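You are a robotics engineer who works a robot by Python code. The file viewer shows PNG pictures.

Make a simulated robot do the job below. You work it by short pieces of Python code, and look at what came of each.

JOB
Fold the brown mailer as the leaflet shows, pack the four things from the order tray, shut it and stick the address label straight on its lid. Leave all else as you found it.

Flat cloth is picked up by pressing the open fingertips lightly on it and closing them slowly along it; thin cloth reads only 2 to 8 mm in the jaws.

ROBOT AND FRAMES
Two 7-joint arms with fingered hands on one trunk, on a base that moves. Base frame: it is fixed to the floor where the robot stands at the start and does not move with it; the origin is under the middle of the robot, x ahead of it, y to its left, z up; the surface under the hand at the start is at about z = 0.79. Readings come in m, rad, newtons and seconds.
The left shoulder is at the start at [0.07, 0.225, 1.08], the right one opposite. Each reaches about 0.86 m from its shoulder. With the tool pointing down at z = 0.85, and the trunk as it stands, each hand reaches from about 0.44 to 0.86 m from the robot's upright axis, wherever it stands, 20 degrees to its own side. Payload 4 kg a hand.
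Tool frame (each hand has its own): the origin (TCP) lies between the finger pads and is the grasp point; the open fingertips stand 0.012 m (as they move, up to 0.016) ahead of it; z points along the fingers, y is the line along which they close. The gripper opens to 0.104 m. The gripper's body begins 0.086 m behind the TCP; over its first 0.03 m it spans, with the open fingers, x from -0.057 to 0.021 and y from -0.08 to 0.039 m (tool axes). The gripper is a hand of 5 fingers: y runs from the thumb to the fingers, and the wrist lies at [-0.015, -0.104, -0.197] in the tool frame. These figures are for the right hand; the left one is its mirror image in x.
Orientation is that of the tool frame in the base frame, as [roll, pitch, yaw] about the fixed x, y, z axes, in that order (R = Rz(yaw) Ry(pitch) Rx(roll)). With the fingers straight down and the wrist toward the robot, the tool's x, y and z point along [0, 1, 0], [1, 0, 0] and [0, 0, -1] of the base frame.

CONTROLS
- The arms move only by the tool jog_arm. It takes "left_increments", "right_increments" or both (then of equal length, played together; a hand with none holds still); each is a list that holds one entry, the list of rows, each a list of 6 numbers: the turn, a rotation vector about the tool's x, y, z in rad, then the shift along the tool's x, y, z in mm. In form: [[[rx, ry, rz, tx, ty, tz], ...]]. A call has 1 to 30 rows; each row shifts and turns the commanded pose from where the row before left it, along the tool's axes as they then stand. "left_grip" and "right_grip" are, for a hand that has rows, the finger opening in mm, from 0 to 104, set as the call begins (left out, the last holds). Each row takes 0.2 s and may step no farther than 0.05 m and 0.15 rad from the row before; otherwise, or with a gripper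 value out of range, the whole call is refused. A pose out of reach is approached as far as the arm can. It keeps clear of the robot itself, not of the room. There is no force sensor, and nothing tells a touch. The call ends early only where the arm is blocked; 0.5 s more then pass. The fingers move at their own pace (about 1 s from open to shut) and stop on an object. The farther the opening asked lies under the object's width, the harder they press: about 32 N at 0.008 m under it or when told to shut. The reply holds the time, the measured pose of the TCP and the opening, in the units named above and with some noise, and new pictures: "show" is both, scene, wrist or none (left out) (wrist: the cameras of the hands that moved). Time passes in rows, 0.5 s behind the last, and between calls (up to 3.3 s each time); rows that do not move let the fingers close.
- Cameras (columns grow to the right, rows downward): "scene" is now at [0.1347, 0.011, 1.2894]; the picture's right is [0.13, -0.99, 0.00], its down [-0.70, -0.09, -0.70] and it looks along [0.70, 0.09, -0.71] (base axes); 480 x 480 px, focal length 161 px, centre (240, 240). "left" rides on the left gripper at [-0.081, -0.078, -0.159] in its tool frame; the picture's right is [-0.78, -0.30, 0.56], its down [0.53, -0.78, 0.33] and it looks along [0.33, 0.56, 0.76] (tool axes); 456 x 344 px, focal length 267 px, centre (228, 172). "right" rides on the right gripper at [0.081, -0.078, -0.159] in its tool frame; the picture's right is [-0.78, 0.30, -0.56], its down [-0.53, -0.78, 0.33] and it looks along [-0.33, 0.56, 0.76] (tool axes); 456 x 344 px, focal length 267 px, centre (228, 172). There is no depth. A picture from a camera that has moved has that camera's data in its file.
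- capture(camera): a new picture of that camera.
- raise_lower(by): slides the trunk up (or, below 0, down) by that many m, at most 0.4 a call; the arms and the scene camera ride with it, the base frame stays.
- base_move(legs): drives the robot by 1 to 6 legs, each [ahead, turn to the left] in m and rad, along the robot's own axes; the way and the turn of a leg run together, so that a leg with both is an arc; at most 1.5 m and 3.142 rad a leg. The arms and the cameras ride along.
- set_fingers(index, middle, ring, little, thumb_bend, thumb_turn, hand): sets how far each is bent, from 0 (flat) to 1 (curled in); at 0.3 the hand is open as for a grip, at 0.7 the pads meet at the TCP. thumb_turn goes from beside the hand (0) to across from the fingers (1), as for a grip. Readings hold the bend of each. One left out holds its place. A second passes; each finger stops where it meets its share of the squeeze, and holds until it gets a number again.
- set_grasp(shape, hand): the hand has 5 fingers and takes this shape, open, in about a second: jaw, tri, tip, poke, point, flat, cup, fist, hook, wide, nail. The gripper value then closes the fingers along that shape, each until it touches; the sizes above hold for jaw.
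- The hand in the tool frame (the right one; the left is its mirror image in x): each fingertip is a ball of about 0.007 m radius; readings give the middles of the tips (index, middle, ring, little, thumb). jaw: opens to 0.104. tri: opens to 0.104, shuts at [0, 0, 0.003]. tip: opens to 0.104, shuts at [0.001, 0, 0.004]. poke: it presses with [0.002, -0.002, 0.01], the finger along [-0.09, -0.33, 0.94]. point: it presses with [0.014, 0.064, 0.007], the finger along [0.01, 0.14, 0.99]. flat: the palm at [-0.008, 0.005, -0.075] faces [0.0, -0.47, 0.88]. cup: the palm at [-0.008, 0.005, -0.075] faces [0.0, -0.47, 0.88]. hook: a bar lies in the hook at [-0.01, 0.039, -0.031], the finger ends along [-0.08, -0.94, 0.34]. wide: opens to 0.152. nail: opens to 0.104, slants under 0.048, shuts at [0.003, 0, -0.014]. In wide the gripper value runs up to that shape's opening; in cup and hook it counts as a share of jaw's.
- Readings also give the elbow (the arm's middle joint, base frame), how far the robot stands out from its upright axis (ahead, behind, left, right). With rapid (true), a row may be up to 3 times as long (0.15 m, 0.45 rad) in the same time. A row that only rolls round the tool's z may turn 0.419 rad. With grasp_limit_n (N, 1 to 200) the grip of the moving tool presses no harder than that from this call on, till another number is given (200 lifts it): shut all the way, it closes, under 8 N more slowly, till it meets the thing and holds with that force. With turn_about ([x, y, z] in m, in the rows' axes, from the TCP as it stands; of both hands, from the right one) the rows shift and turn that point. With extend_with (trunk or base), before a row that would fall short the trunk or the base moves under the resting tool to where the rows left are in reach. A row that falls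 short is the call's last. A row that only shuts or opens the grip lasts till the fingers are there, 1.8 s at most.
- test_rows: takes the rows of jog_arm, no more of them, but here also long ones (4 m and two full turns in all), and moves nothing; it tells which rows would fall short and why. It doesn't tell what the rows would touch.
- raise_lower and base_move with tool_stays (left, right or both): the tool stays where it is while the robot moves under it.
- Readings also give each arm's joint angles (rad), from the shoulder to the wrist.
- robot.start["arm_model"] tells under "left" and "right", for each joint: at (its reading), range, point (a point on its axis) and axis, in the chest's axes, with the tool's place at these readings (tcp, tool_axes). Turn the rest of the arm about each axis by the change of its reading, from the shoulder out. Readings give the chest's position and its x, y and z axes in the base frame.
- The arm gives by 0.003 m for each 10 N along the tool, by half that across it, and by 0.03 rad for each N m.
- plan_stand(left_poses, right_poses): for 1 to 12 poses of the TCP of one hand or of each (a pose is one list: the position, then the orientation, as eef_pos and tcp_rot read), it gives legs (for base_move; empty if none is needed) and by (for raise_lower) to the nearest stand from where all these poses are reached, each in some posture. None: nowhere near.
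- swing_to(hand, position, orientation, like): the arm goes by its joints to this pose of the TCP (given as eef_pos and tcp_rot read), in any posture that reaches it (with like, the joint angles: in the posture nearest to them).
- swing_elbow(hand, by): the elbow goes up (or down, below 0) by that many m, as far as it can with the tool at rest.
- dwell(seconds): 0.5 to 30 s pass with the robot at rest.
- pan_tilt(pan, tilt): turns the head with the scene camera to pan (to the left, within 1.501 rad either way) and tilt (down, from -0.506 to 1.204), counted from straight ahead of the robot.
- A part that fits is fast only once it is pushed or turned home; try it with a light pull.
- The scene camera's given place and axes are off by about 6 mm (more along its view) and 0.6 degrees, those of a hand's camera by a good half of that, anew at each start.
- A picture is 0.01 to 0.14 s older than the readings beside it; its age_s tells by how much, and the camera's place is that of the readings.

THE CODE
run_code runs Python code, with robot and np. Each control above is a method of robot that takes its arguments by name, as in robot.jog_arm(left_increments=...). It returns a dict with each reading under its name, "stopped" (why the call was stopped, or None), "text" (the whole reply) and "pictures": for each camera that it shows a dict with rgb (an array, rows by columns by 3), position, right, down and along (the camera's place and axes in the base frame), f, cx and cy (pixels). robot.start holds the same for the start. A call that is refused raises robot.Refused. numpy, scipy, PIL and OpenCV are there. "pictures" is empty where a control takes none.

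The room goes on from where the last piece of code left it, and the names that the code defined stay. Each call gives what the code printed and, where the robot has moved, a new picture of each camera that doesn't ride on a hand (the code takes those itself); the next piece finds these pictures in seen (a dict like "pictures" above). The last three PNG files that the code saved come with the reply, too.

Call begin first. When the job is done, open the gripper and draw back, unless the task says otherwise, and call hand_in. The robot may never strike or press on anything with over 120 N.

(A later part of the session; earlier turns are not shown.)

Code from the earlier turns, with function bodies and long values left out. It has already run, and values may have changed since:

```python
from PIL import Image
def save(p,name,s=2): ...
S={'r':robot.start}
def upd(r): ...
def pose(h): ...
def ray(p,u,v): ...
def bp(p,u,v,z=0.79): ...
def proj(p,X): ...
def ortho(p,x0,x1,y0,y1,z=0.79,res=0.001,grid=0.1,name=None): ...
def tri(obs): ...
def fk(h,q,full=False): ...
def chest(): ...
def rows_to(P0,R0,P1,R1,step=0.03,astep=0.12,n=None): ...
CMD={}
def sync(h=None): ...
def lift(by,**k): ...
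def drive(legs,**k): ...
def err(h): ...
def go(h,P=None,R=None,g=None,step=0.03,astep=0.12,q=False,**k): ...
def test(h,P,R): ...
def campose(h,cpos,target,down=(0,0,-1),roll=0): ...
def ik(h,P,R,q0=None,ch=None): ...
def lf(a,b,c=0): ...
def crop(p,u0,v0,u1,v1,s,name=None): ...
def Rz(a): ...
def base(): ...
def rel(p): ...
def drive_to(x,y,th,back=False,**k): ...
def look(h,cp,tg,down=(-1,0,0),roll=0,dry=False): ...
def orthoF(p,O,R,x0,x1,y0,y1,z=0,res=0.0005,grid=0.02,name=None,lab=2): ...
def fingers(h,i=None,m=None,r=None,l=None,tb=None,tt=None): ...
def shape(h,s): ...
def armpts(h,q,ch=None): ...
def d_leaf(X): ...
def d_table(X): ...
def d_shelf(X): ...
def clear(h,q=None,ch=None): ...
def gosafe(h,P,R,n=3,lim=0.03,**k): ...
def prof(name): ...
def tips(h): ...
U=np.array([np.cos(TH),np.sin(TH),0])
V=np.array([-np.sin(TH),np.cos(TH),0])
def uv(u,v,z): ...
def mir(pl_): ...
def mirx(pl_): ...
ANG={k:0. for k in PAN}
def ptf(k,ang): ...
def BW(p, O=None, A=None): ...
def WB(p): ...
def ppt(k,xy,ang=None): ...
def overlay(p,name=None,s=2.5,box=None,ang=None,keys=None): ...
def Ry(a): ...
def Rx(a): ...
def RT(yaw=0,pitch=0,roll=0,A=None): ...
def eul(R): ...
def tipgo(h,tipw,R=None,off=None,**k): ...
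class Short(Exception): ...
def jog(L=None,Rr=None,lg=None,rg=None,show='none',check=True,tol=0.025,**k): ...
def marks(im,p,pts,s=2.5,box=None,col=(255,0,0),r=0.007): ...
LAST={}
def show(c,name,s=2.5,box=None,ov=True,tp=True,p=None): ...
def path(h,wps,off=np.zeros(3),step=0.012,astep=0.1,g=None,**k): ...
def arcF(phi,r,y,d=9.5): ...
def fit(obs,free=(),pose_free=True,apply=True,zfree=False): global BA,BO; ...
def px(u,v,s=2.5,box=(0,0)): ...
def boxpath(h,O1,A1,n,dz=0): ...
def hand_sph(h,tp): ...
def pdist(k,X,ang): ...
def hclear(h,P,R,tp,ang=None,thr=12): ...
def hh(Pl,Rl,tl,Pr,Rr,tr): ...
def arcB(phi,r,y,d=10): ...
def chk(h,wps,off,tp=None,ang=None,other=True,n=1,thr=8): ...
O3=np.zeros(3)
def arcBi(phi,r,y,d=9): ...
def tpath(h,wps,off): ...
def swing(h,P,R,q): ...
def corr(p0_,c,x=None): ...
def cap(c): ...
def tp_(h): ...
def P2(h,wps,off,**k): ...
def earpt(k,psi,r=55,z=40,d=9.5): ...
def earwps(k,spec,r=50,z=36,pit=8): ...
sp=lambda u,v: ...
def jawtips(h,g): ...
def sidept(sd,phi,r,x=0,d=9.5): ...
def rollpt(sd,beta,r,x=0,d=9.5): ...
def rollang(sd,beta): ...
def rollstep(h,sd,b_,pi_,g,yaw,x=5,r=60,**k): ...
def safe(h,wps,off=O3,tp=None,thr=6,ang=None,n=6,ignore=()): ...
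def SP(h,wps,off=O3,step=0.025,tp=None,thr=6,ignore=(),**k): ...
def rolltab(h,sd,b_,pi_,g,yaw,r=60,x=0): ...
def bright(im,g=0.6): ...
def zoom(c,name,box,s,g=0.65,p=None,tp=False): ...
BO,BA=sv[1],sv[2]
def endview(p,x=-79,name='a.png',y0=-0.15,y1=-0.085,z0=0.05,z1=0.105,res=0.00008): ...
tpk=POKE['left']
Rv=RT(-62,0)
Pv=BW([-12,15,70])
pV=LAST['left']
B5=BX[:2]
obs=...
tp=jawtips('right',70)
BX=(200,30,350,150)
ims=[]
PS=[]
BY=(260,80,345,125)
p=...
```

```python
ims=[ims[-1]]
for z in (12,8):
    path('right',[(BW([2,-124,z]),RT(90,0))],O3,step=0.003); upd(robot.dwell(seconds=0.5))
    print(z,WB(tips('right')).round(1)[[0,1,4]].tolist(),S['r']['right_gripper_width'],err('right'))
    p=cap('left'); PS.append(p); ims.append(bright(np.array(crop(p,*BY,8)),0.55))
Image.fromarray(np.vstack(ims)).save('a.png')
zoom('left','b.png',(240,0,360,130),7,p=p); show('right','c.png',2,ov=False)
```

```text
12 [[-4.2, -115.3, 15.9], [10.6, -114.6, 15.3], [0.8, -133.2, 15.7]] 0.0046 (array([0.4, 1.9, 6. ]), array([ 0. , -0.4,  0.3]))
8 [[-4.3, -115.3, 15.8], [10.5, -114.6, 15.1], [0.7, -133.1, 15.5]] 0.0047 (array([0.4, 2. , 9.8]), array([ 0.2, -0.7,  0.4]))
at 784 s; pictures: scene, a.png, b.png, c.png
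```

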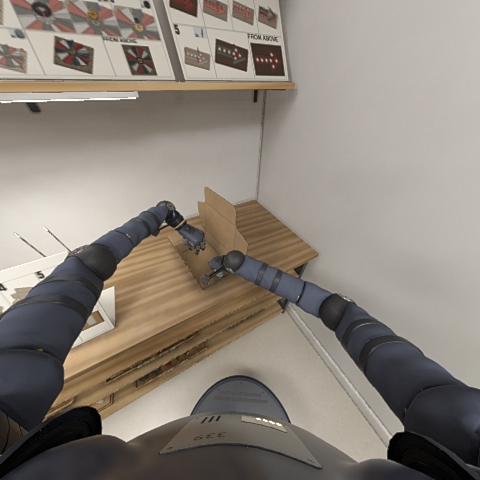

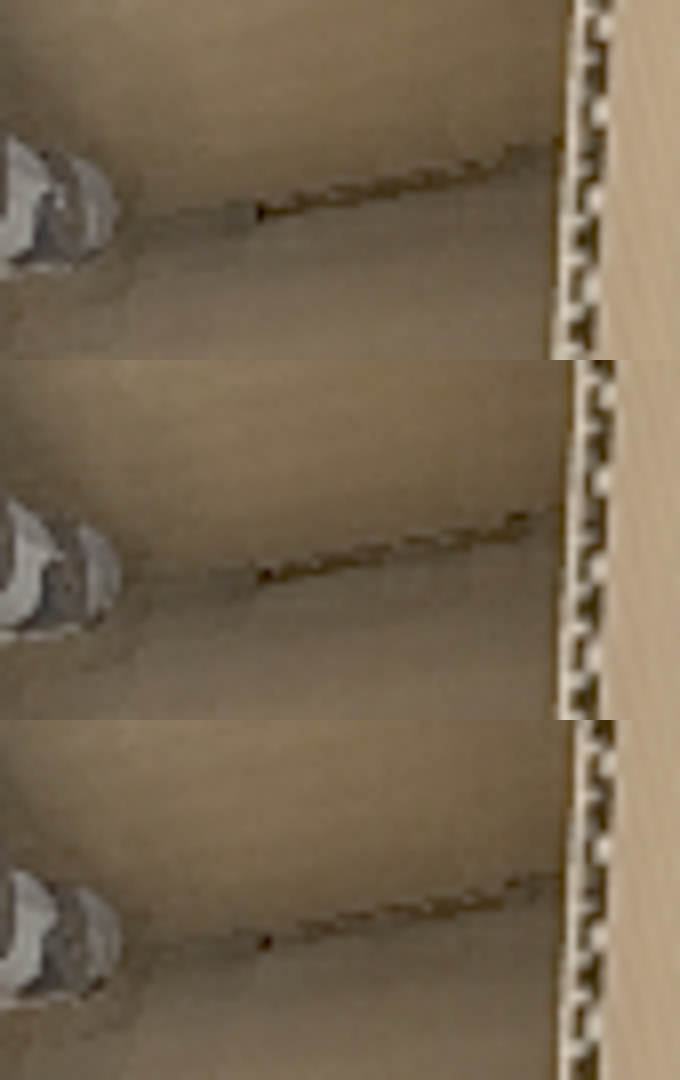

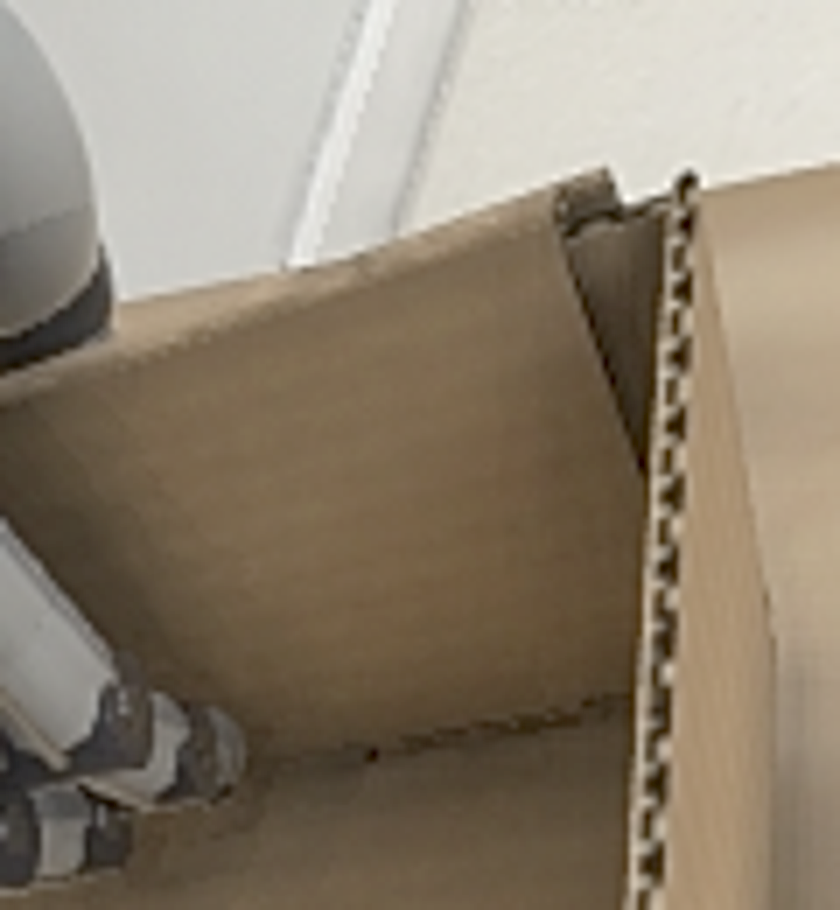

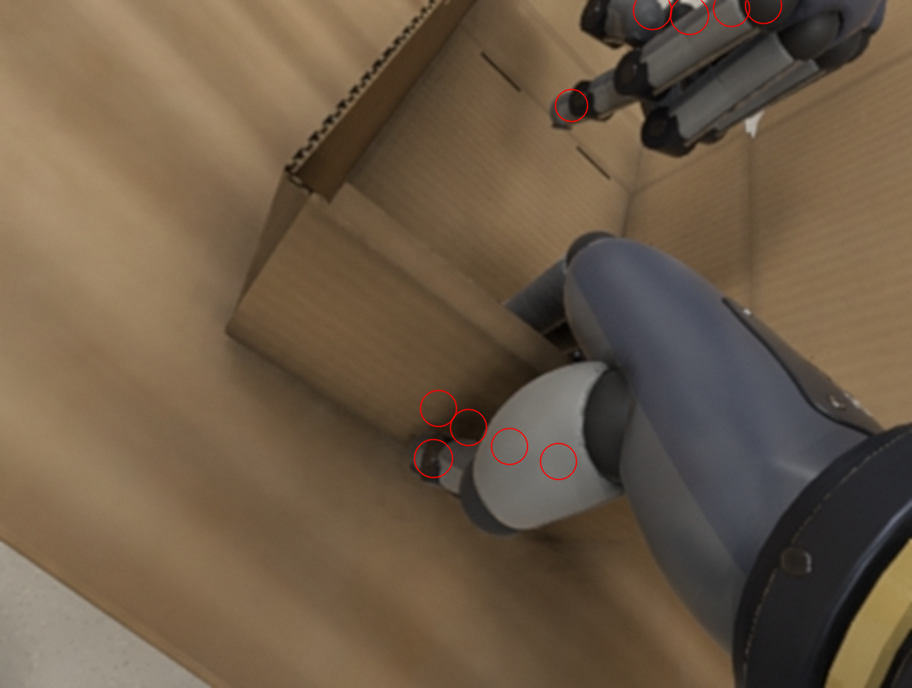

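```python
path('right',[(BW([2,-124,16]),RT(90,0))],O3,step=0.003)
p=cap('left'); ims=[bright(np.array(crop(p,*BY,8)),0.55)]
for g in (25,60):
    jog(Rr=[[0,0,0,0,0,0]]*3,rg=g); upd(robot.dwell(seconds=0.5))
    print(g,WB(tips('right')).round(1)[[0,1,4]].tolist(),S['r']['right_gripper_width'],err('right'))
    p=cap('left'); ims.append(bright(np.array(crop(p,*BY,8)),0.55))
Image.fromarray(np.vstack(ims)).save('a.png')
zoom('left','b.png',(200,0,360,150),6,p=p)
```

```text
25 [[-4.7, -104.2, 12.3], [12.6, -104.8, 12.6], [1.1, -145.1, 13.4]] 0.0267 (array([-0.6,  0.2,  0.5]), array([-0.2, -0. , -0. ]))
60 [[-4.5, -87.5, 12.4], [11.9, -86.6, 12.4], [0.8, -163.2, 13.7]] 0.0585 (array([-0.7,  0.1,  0.5]), array([-0.2, -0. , -0. ]))
at 789 s; pictures: scene, a.png, b.png
```

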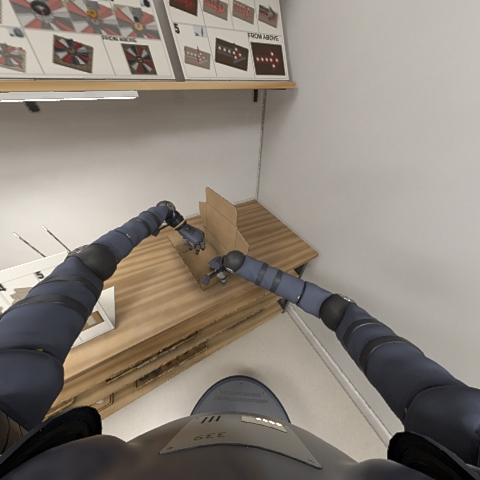

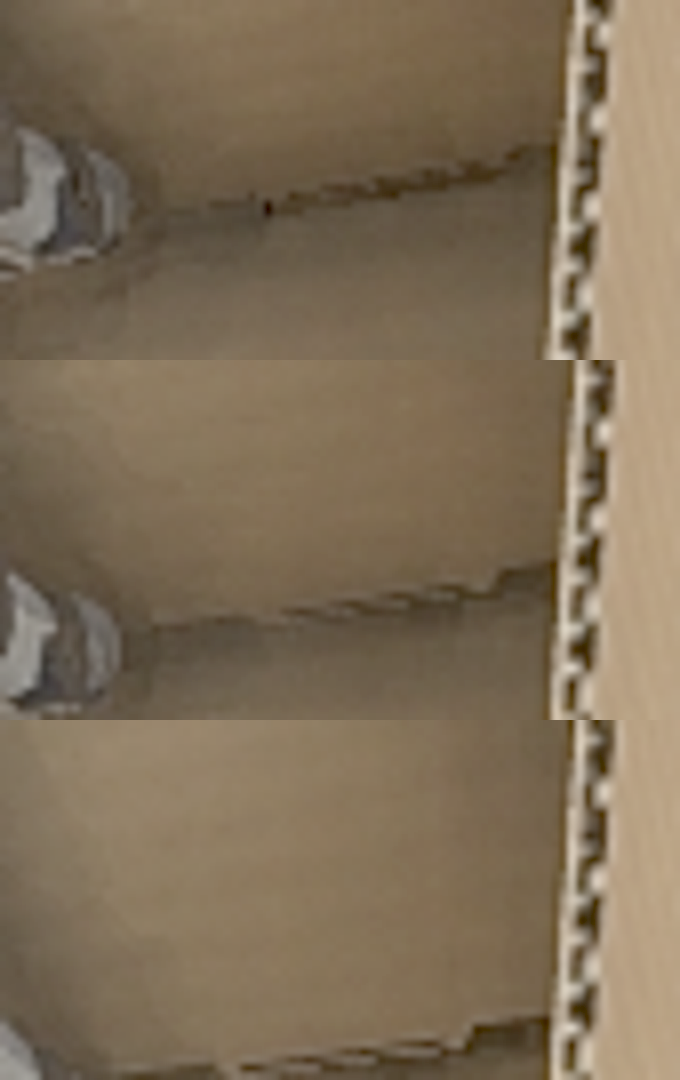

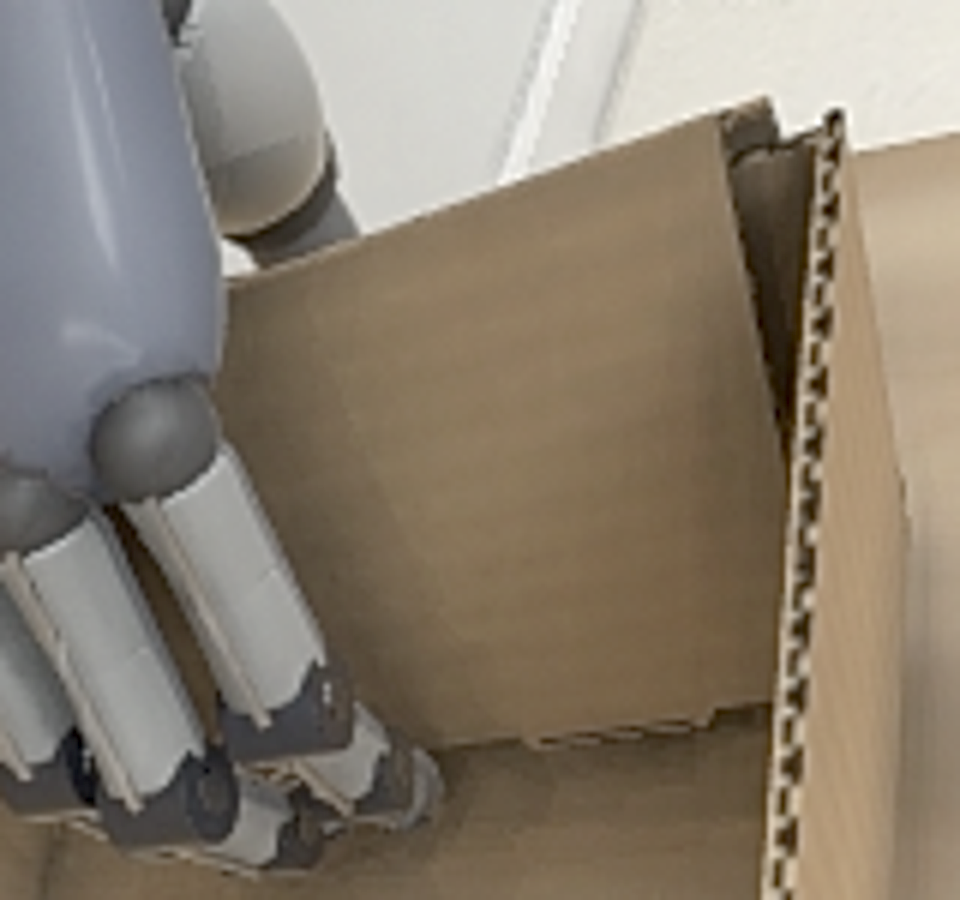

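```python
jog(Rr=[[0,0,0,0,0,0]]*3,rg=0,grasp_limit_n=8); upd(robot.dwell(seconds=1.5))
jog(Rr=[[0,0,0,0,0,0]]*3,rg=0,grasp_limit_n=32); upd(robot.dwell(seconds=0.7))
print(WB(tips('right')).round(1)[[0,1,4]].tolist(),S['r']['right_gripper_width'],err('right'))
zoom('left','a.png',(240,0,360,130),7)
ANG.update(R=90,R1=77,R2=103)
Rk=RT(-20,25)
SP('left',[(BW([-50,-10,150]),RT(-45,10)),(BW([-75,-100,150]),Rk)],tpk[0],step=0.025)
P2('left',[(BW([-66,-121,104]),Rk)],tpk[0],step=0.012)
print(WB(tips('left')).round(1)[0],err('left'),hh(*pose('left'),tp_('left'),*pose('right'),tp_('right')))
show('left','b.png',2); zoom('left','c.png',(190,160,330,280),6,p=LAST['left'],tp=True)
```

```text
[[-4.7, -121.7, 12.0], [13.6, -122.0, 13.5], [0.4, -139.8, 14.9]] 0.0001 (array([-0.7,  0.2,  0.3]), array([-0.1, -0.1,  0.1]))
[ -66.7 -121.5  103.1] (array([ 0.9,  0.9, -0.7]), array([0.2, 0. , 0.2])) (35, 'mid', 'palm')
at 799 s; pictures: scene, a.png, b.png, c.png
```

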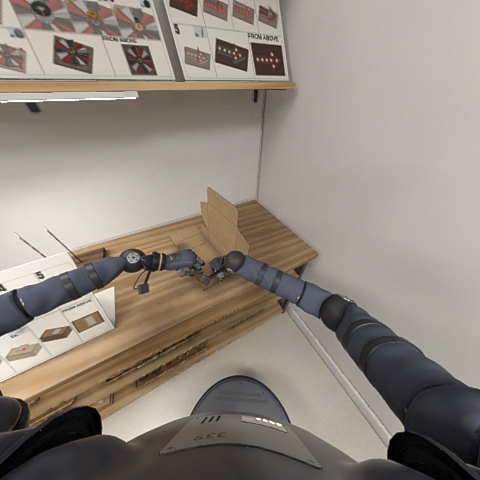

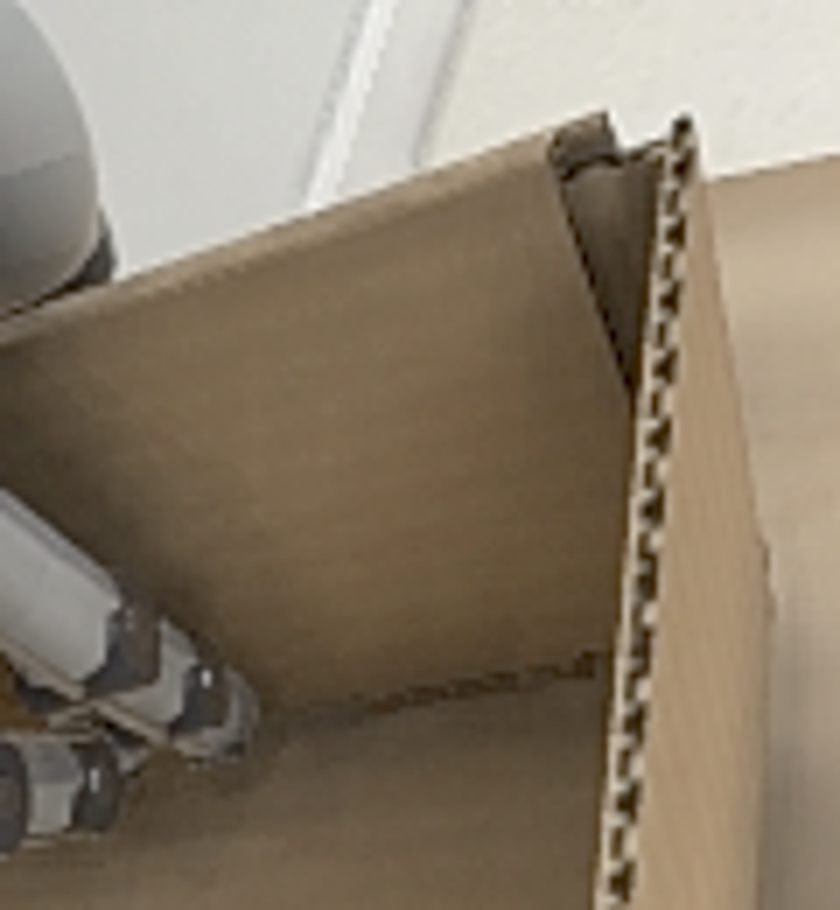

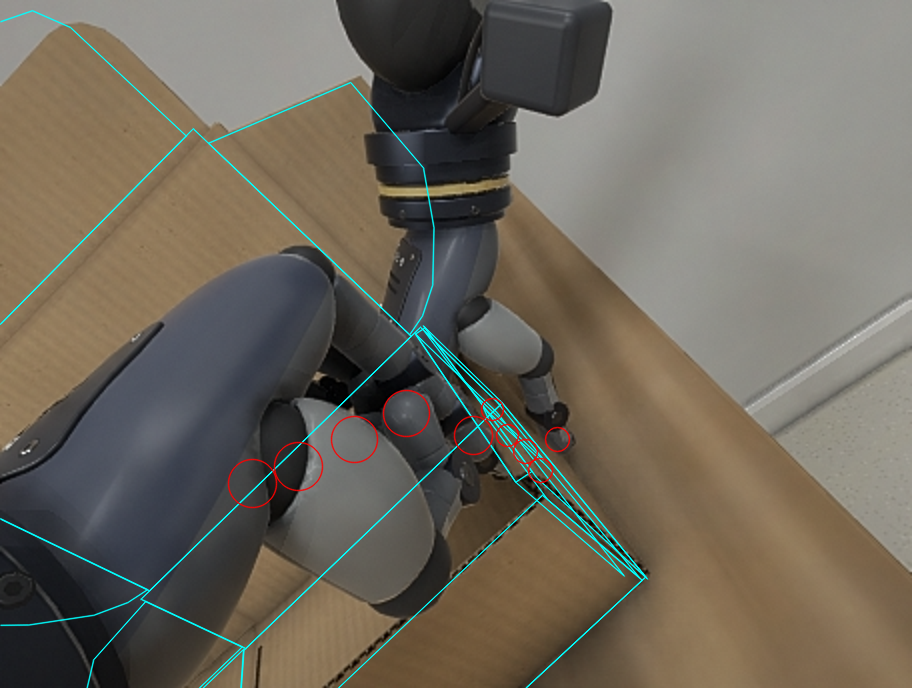

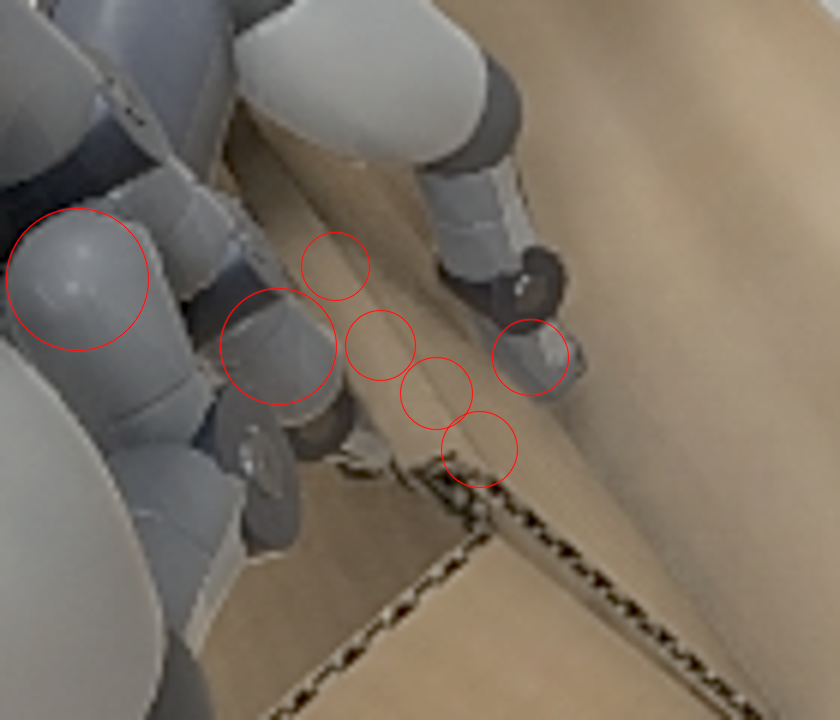

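```python
P2('left',[(BW([-64,-126.5,97]),Rk)],tpk[0],step=0.004)
zoom('left','a.png',(190,160,330,280),6)
for z in (92,89,86,83,80):
    P2('left',[(BW([-64,-126.5,z]),Rk)],tpk[0],step=0.003)
    print(z,WB(tips('left')).round(1)[0],err('left')[0],S['r']['right_gripper_width'],WB(tips('right')).round(1)[[1,4]].tolist())
    if WB(tips('left'))[0][2]<84: break
zoom('left','b.png',(190,160,330,280),6); show('right','c.png',2,ov=False)
```

```text
92 [ -62.8 -127.3   92.2] [0.5 0.8 0.1] 0.0001 [[12.3, -121.1, 14.0], [0.5, -138.9, 15.1]]
89 [ -62.4 -127.    91.7] [0.4 0.6 2.6] 0.0001 [[12.4, -121.2, 13.9], [1.6, -140.1, 14.0]]
86 [ -60.9 -128.3   91.8] [ 1.2 -2.9  6.7] 0.0001 [[12.3, -121.4, 14.3], [1.9, -139.5, 14.2]]
83 [ -62.3 -126.7   90. ] [ 2.1 -2.8  8.6] 0.0001 [[13.7, -122.1, 14.7], [3.3, -140.2, 14.5]]
80 [ -62.8 -128.    90.8] [ 1.2 -3.6 11.8] 0.0001 [[13.7, -122.4, 14.4], [3.3, -140.5, 14.3]]
at 805 s; pictures: scene, a.png, b.png, c.png
```

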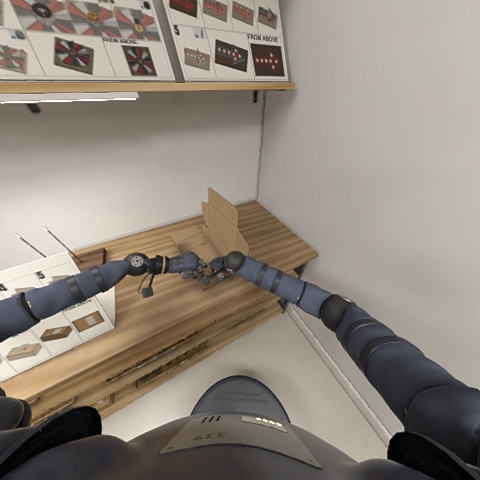

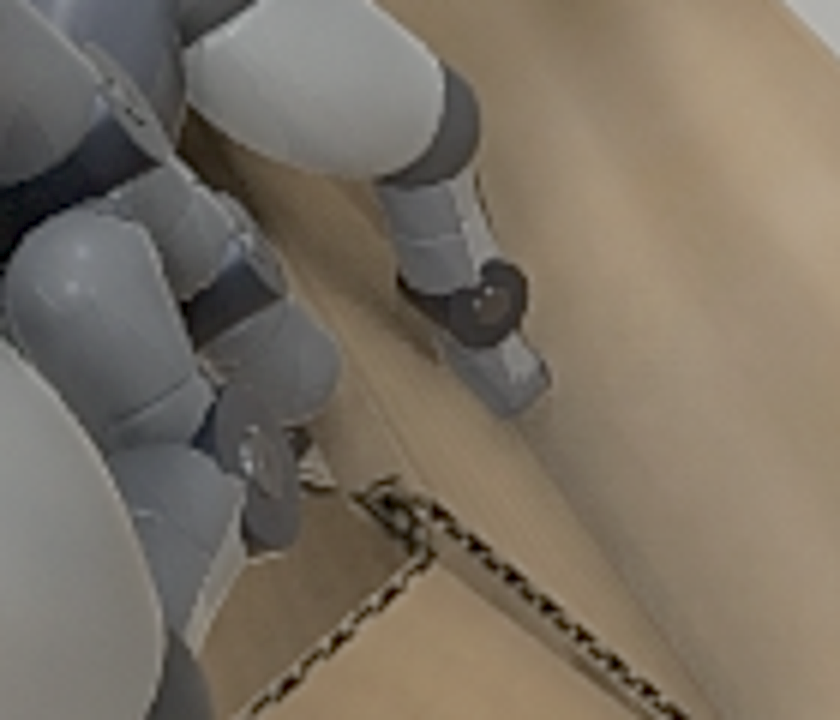

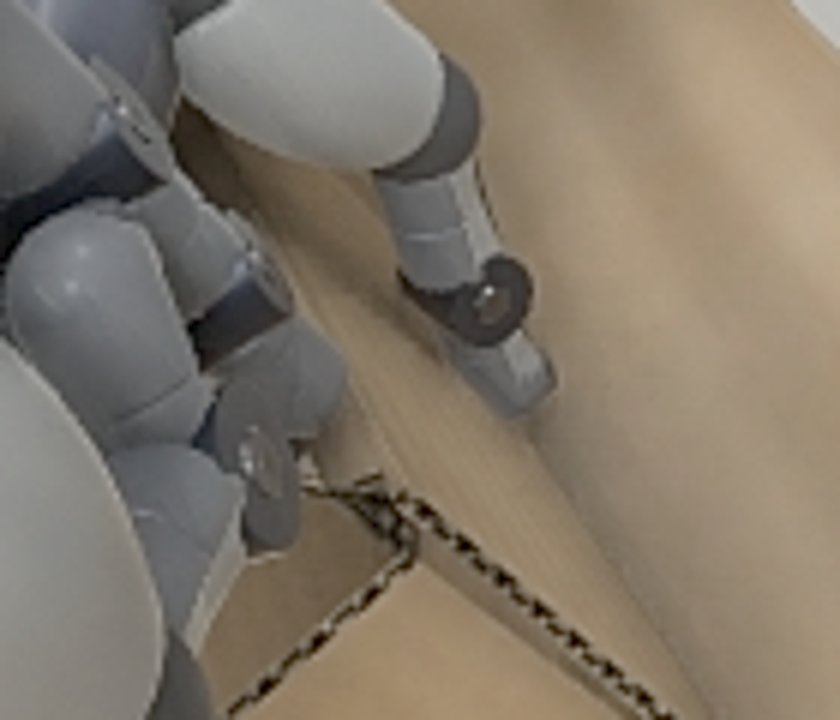

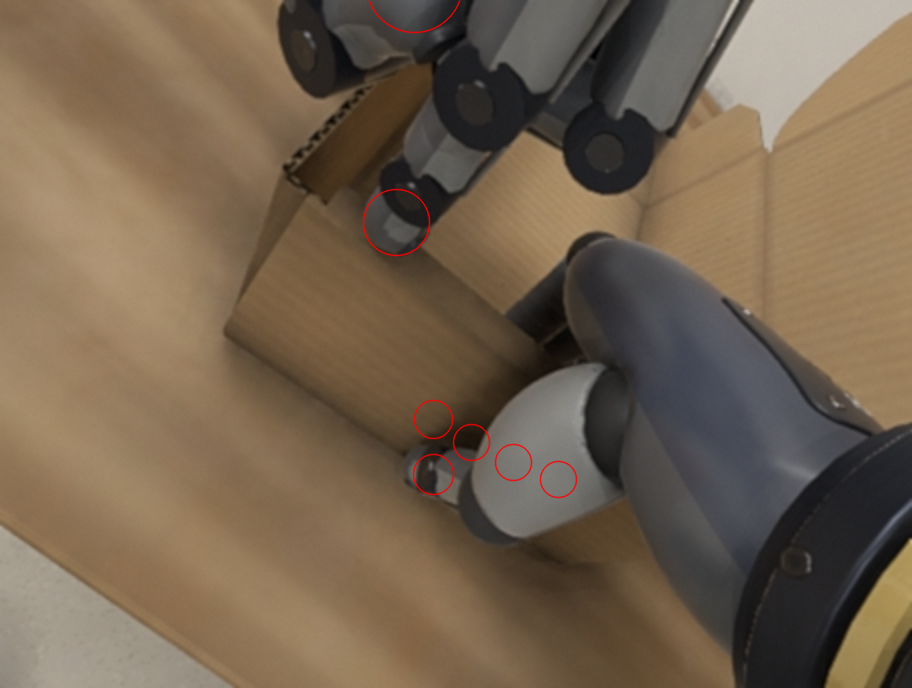

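```python
jog(Rr=[[0,0,0,0,0,0]]*3,rg=65); upd(robot.dwell(seconds=1.0))
print(WB(tips('left')).round(1)[0],err('left')[0])
zoom('left','a.png',(190,160,330,280),6)
P2('left',[(BW([-64,-126.5,100]),Rk)],tpk[0],step=0.004); upd(robot.dwell(seconds=0.5))
zoom('left','b.png',(190,160,330,280),6)
P2('left',[(BW([-75,-100,150]),Rk)],tpk[0],step=0.02)
SP('left',[(BW([-50,-10,150]),RT(-45,10)),(Pv,Rv)],O3,step=0.025); upd(robot.dwell(seconds=0.5))
zoom('left','c.png',(200,0,360,150),6)
```

```text
[ -64.2 -129.3   89.5] [ 0.8 -4.8 10.4]
at 815 s; pictures: scene, a.png, b.png, c.png
```

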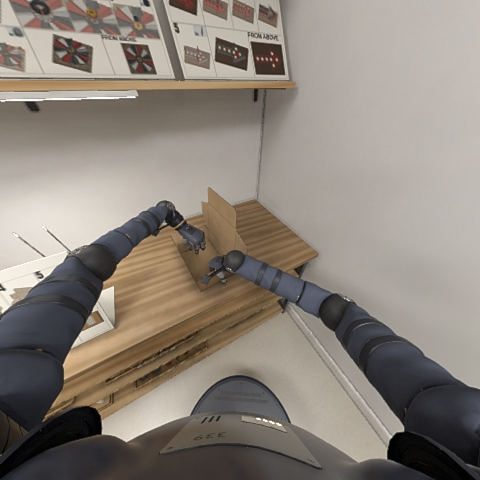

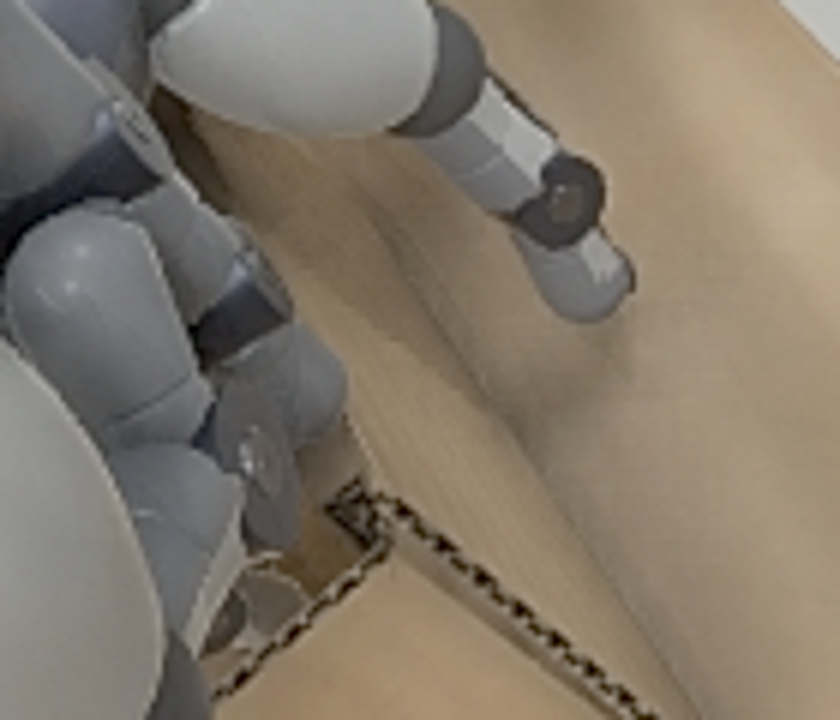

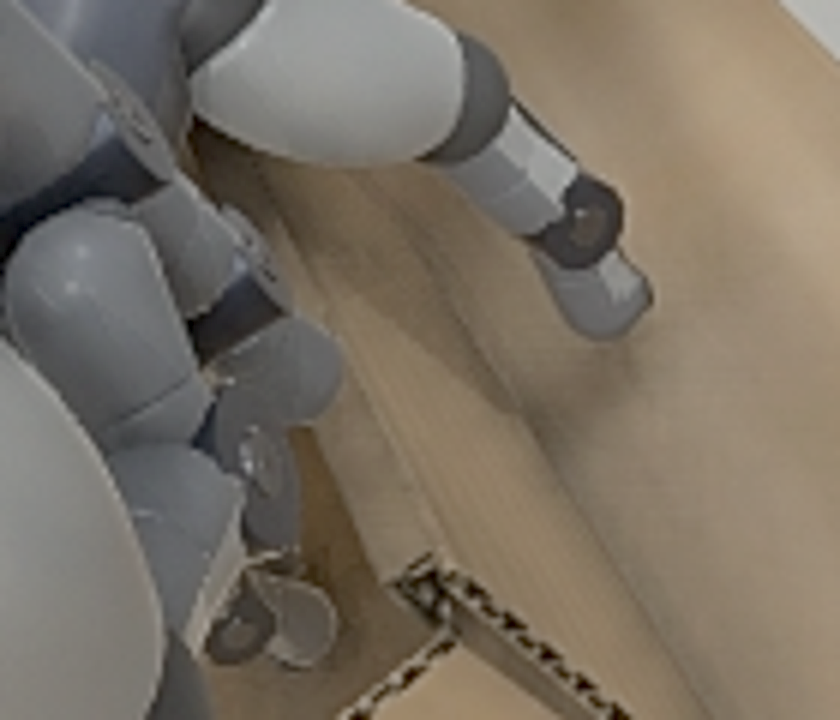

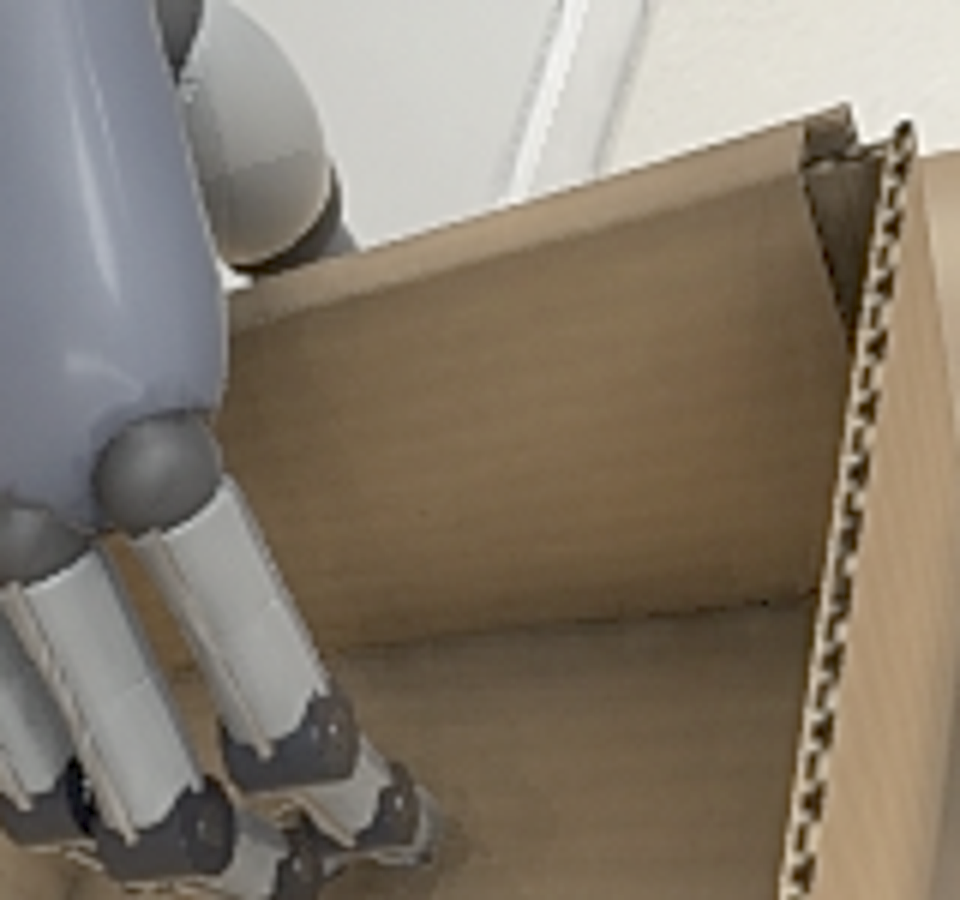

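```python
ANG.update(R=90,R1=90,R2=90,F=85,B=87)
SP('left',[(BW([-40,0,170]),RT(-40,5)),(BW([-60,40,230]),RT(-25,10))],O3,step=0.03); upd(robot.dwell(seconds=0.5))
show('left','b.png',2); p=LAST['left']
print(BO@U,BO@V,np.degrees(BA))
```

```text
0.5748686815878669 -0.6719701580102881 -58.08858635574053
at 817 s; pictures: scene, b.png
```

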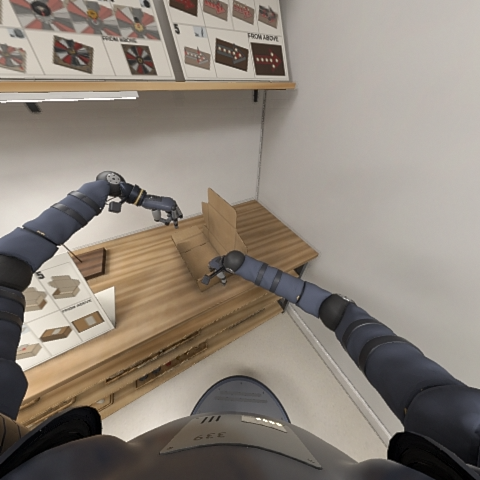

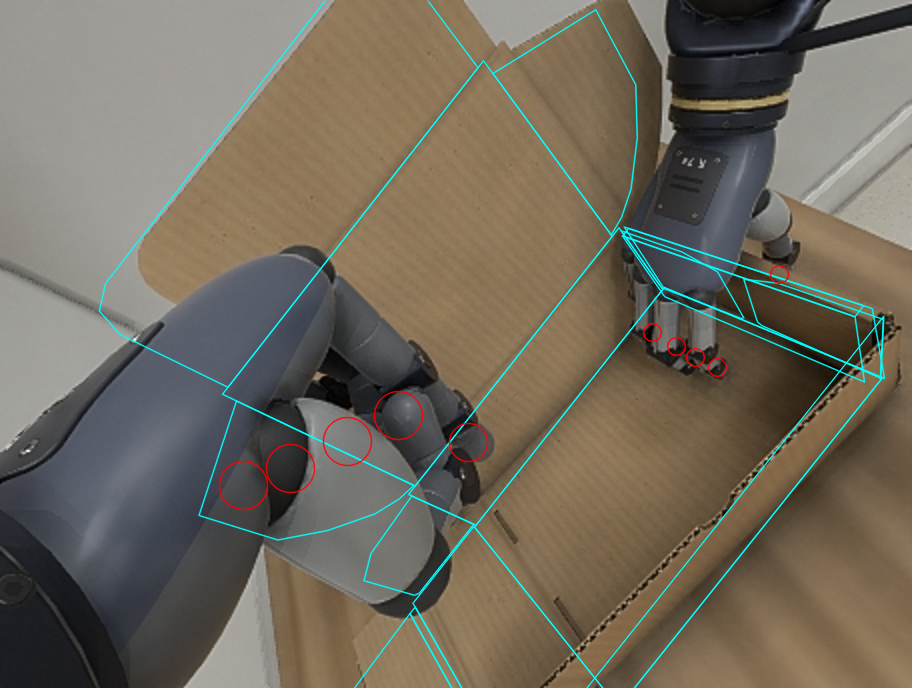

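```python
obs=[(p,'base',(59,122.5),px(497,511,2)),(p,'base',(26,122.5),px(516,542,2)),(p,'base',(-26,122.5),px(558,598,2)),(p,'base',(-59,122.5),px(581,638,2)),
     (p,'F',(-165.5,-126),px(897,328,2)),(p,'base',(-84,-128),px(898,383,2)),(p,'F',((-165.5,-126),(-165.5,126)),px(545,686,2)),(p,'lid',(326,-118),px(502,43,2))]
fit(obs,free=('F','B'))
show('left','b.png',2,p=p); print(BO@U,BO@V,np.degrees(BA)); print(WB(tips('right')).round())
O1=uv(0.58,-0.70,0.793)
sv=CMD['right']; CMD['right']=(BW([0,-124,45]),RT(90,0))
w=boxpath('right',O1,np.radians(0),8); CMD['right']=sv
q=None
for P,R in w:
    q,e1,e2=ik('right',P,R,q); print(np.round(q,2),round(e1,3),round(e2,2),min(clear('right',q).items(),key=lambda x:x[1][0]))
```

```text
shift [-4.  -9.  -5.4 -0. ] {'F': np.float64(83.8), 'B': np.float64(85.4)} res [-2.1  1.1 -1.1  0.8 -2.8  0.7  0.2  1.6  1.3 -2.3 -0.5  0.4 -0.3 -0.1 -3.3]
0.5680036990538033 -0.6789738250172643 -63.466840983019296
[[  -1.  -77.   12.]
 [  16.  -75.   12.]
 [  31.  -73.   15.]
 [  47.  -70.   28.]
 [  12. -156.   13.]]
max u 0.880, v from -0.914 to -0.391
[ 0.89  0.16 -1.2   1.5   0.63 -1.12  0.41] 0.0 0.0 ('table', (0.093, 'hand'))
[ 0.92  0.18 -1.18  1.43  0.8  -1.05  0.17] 0.0 0.0 ('table', (0.093, 'hand'))
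[ 0.96  0.19 -1.16  1.33  0.98 -1.01 -0.1 ] 0.0 0.0 ('table', (0.093, 'hand'))
[ 0.99  0.16 -1.13  1.2   1.14 -1.02 -0.39] 0.0 0.0 ('table', (0.093, 'hand'))
[ 1.02  0.11 -1.08  1.02  1.28 -1.07 -0.68] 0.0 0.0 ('table', (0.093, 'hand'))
[ 1.08  0.02 -1.03  0.77  1.39 -1.14 -0.98] 0.0 0.0 ('table', (0.093, 'hand'))
[ 1.22 -0.19 -0.96  0.26  1.48 -1.22 -1.4 ] 0.0 0.0 ('table', (0.093, 'hand'))
[ 1.27 -0.23 -0.96  0.13  1.52 -1.23 -1.59] 0.014 0.08 ('table', (0.098, 'hand'))
at 817 s; pictures: b.png
```

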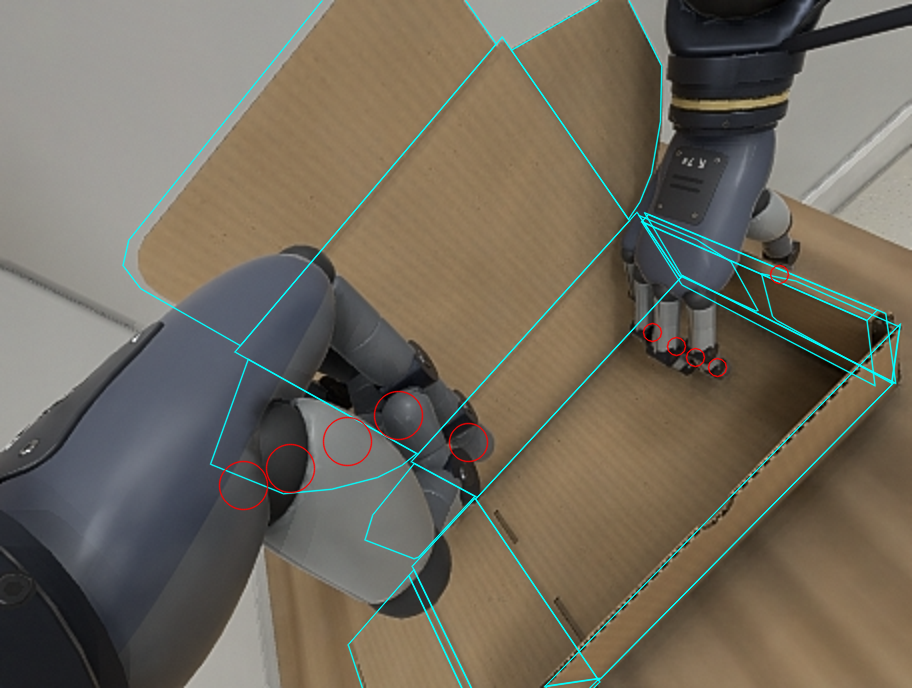

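```python
Rl=RT(-30,10,A=0); Pl=uv(0.36,-0.47,1.16)
q,e1,e2=ik('left',Pl,Rl); print(q,e1,e2,clear('left',q))
SP('left',[(BW([-130,40,300]),RT(0,10)),(Pl,Rl)],O3,step=0.035)
path('right',[(BW([-5,-124,38]),RT(90,0))],O3,step=0.01)
jog(Rr=[[0,0,0,0,0,0]]*3,rg=0,grasp_limit_n=20); upd(robot.dwell(seconds=1.0))
print(S['r']['right_gripper_width'],WB(tips('right')).round()[[1,4]])
O1=uv(0.55,-0.70,0.793); A1=np.radians(-12)
w=boxpath('right',O1,A1,10,dz=0.001)
path('right',w,O3,step=0.012,astep=0.06); BO,BA=O1,A1
upd(robot.dwell(seconds=0.5))
SB=(120,130,340,350)
show('scene','a.png',3.5,SB); show('right','b.png',2); show('left','c.png',2)
```

```text
[ 1.4168  1.6989 -0.6991  2.5133  1.7991 -1.2816  0.5826] 0.011487476763999714 0.06118281521155109 {'leaf': (0.277, 'hand'), 'table': (0.384, 'upper'), 'shelf': (0.39, 'hand'), 'rwall': (0.752, 'hand'), 'bwall': (0.593, 'hand')}
Traceback (most recent call last):
  File "code86", line 16, in SP
    safe(h,wps,off,tp,thr,ignore=ignore); return P2(h,wps,off,step=step,**k)
                                                 ~~^^^^^^^^^^^^^^^^^^^^^^^^^
  File "code55", line 2, in P2
    def P2(h,wps,off,**k): return path(h,[w_[:2] for w_ in wps],off,**k)
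                                  ~~~~^^^^^^^^^^^^^^^^^^^^^^^^^^^^^^^^^^
  File "code28", line 8, in path
    r=jog(L=rows,lg=g,**k) if h=='left' else jog(Rr=rows,rg=g,**k)
      ~~~^^^^^^^^^^^^^^^^^
  File "code25", line 11, in jog
    if 'fall short' in tx: raise Short(tx.split('\n')[0])
                           ^^^^^^^^^^^^^^^^^^^^^^^^^^^^^^
Short: left hand would fall short: row 12 (row 12: joint 4 at its end (1 is at the shoulder); short by 0.03 m and 0.07 rad; the last pose is in reach with the trunk moved by -0.05 m; with extend_with the robot looks for a place from which the rows are in reach)
at 817 s; pictures: scene
```

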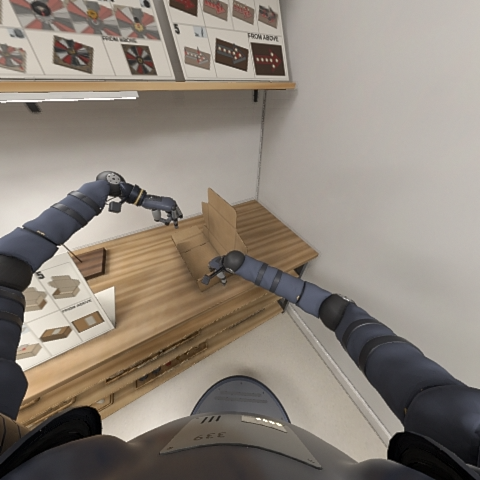

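```python
Rl=RT(-55,10,A=0); Pl=uv(0.42,-0.47,1.14)
q,e1,e2=ik('left',Pl,Rl); print(q,e1,e2,clear('left',q))
SP('left',[(BW([-130,40,300]),RT(0,10)),(Pl,Rl)],O3,step=0.035)
path('right',[(BW([-5,-124,38]),RT(90,0))],O3,step=0.01)
jog(Rr=[[0,0,0,0,0,0]]*3,rg=0,grasp_limit_n=20); upd(robot.dwell(seconds=1.0))
print(S['r']['right_gripper_width'],WB(tips('right')).round()[[1,4]])
O1=uv(0.55,-0.70,0.793); A1=np.radians(-12)
w=boxpath('right',O1,A1,10,dz=0.001)
path('right',w,O3,step=0.012,astep=0.06); BO,BA=O1,A1
upd(robot.dwell(seconds=0.5))
SB=(120,130,340,350)
show('scene','a.png',3.5,SB); show('right','b.png',2); show('left','c.png',2)
```

```text
[ 1.4296  1.7218 -1.0092  2.2795  2.0034 -1.0622 -0.1733] 6.927543810766865e-06 5.3332447711375606e-05 {'leaf': (0.222, 'hand'), 'table': (0.38, 'upper'), 'shelf': (0.339, 'fore'), 'rwall': (0.752, 'hand'), 'bwall': (0.533, 'hand')}
0.0002 [[   5. -117.   34.]
 [  -6. -136.   35.]]
max u 0.876, v from -0.915 to -0.405
at 831 s; pictures: scene, a.png, b.png, c.png
```

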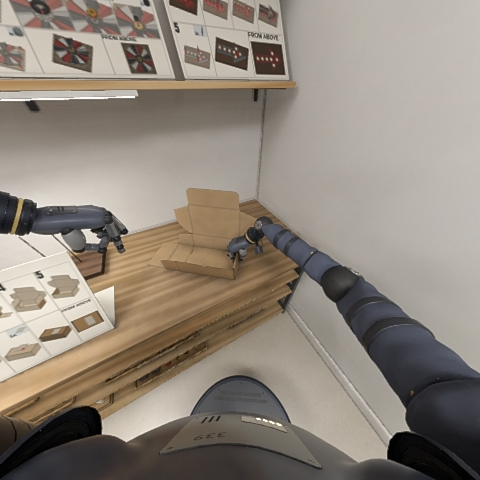

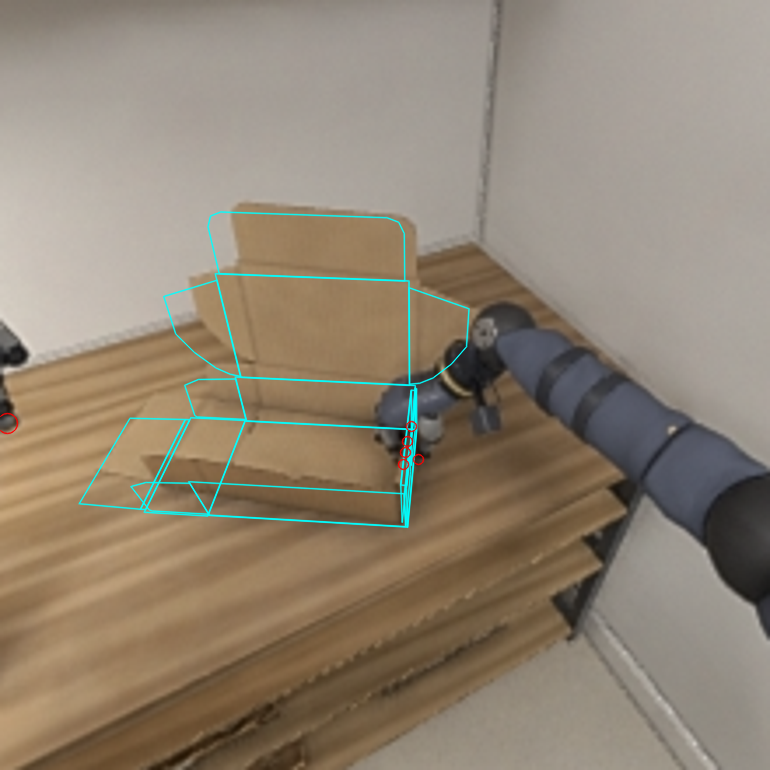

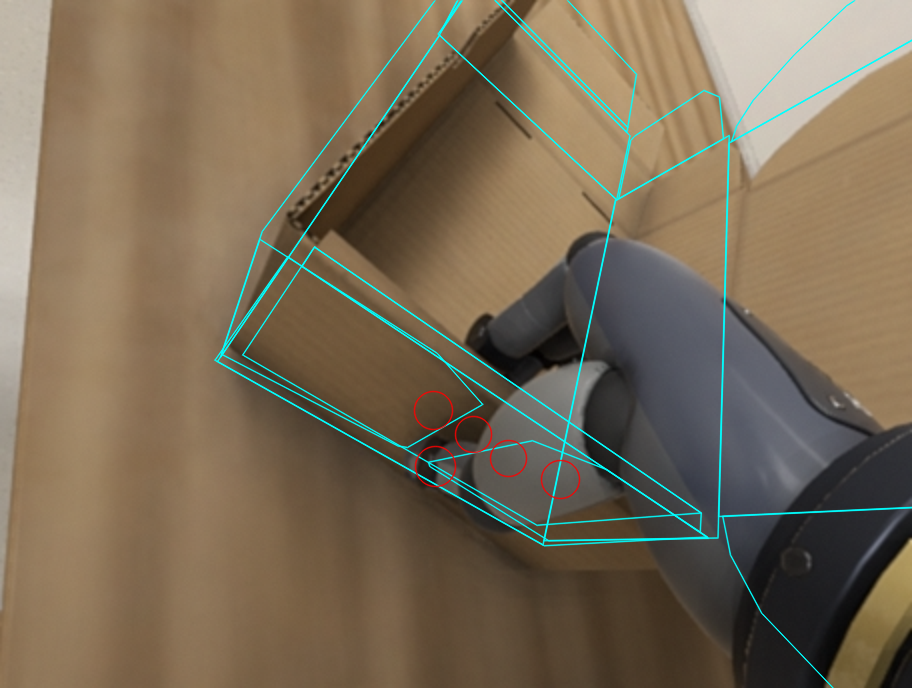

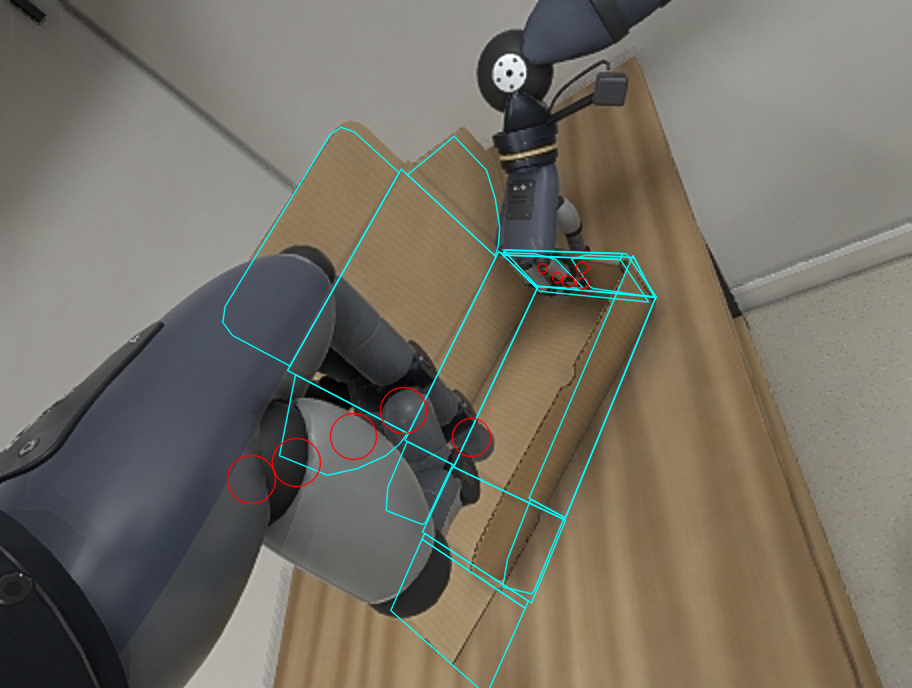

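```python
go('right',g=60); P,R=CMD['right']; go('right',P+[0,0,0.11],step=0.02)
P,R=CMD['right']; go('right',BW([-70,-100,170]),RT(35,5),step=0.03)
upd(robot.dwell(seconds=0.5))
show('scene','a.png',3.5,SB,ov=False); show('right','b.png',2,ov=False); show('left','c.png',2,ov=False)
```

```text
right at [ 0.73   -0.5852  0.8338] err [ 1.2 -0.6  1.8] [ 0.  -0.   0.1] w 0.0586
right at [ 0.7296 -0.5848  0.9418] err [ 0.8 -0.2 -0.2] [ 0.  -0.   0.1] w 0.0587
right at [ 0.6715 -0.5466  0.9639] err [1.3 1.  0.9] [ 0.3 -0.1  0. ] w 0.0587
at 837 s; pictures: scene, a.png, b.png, c.png
```

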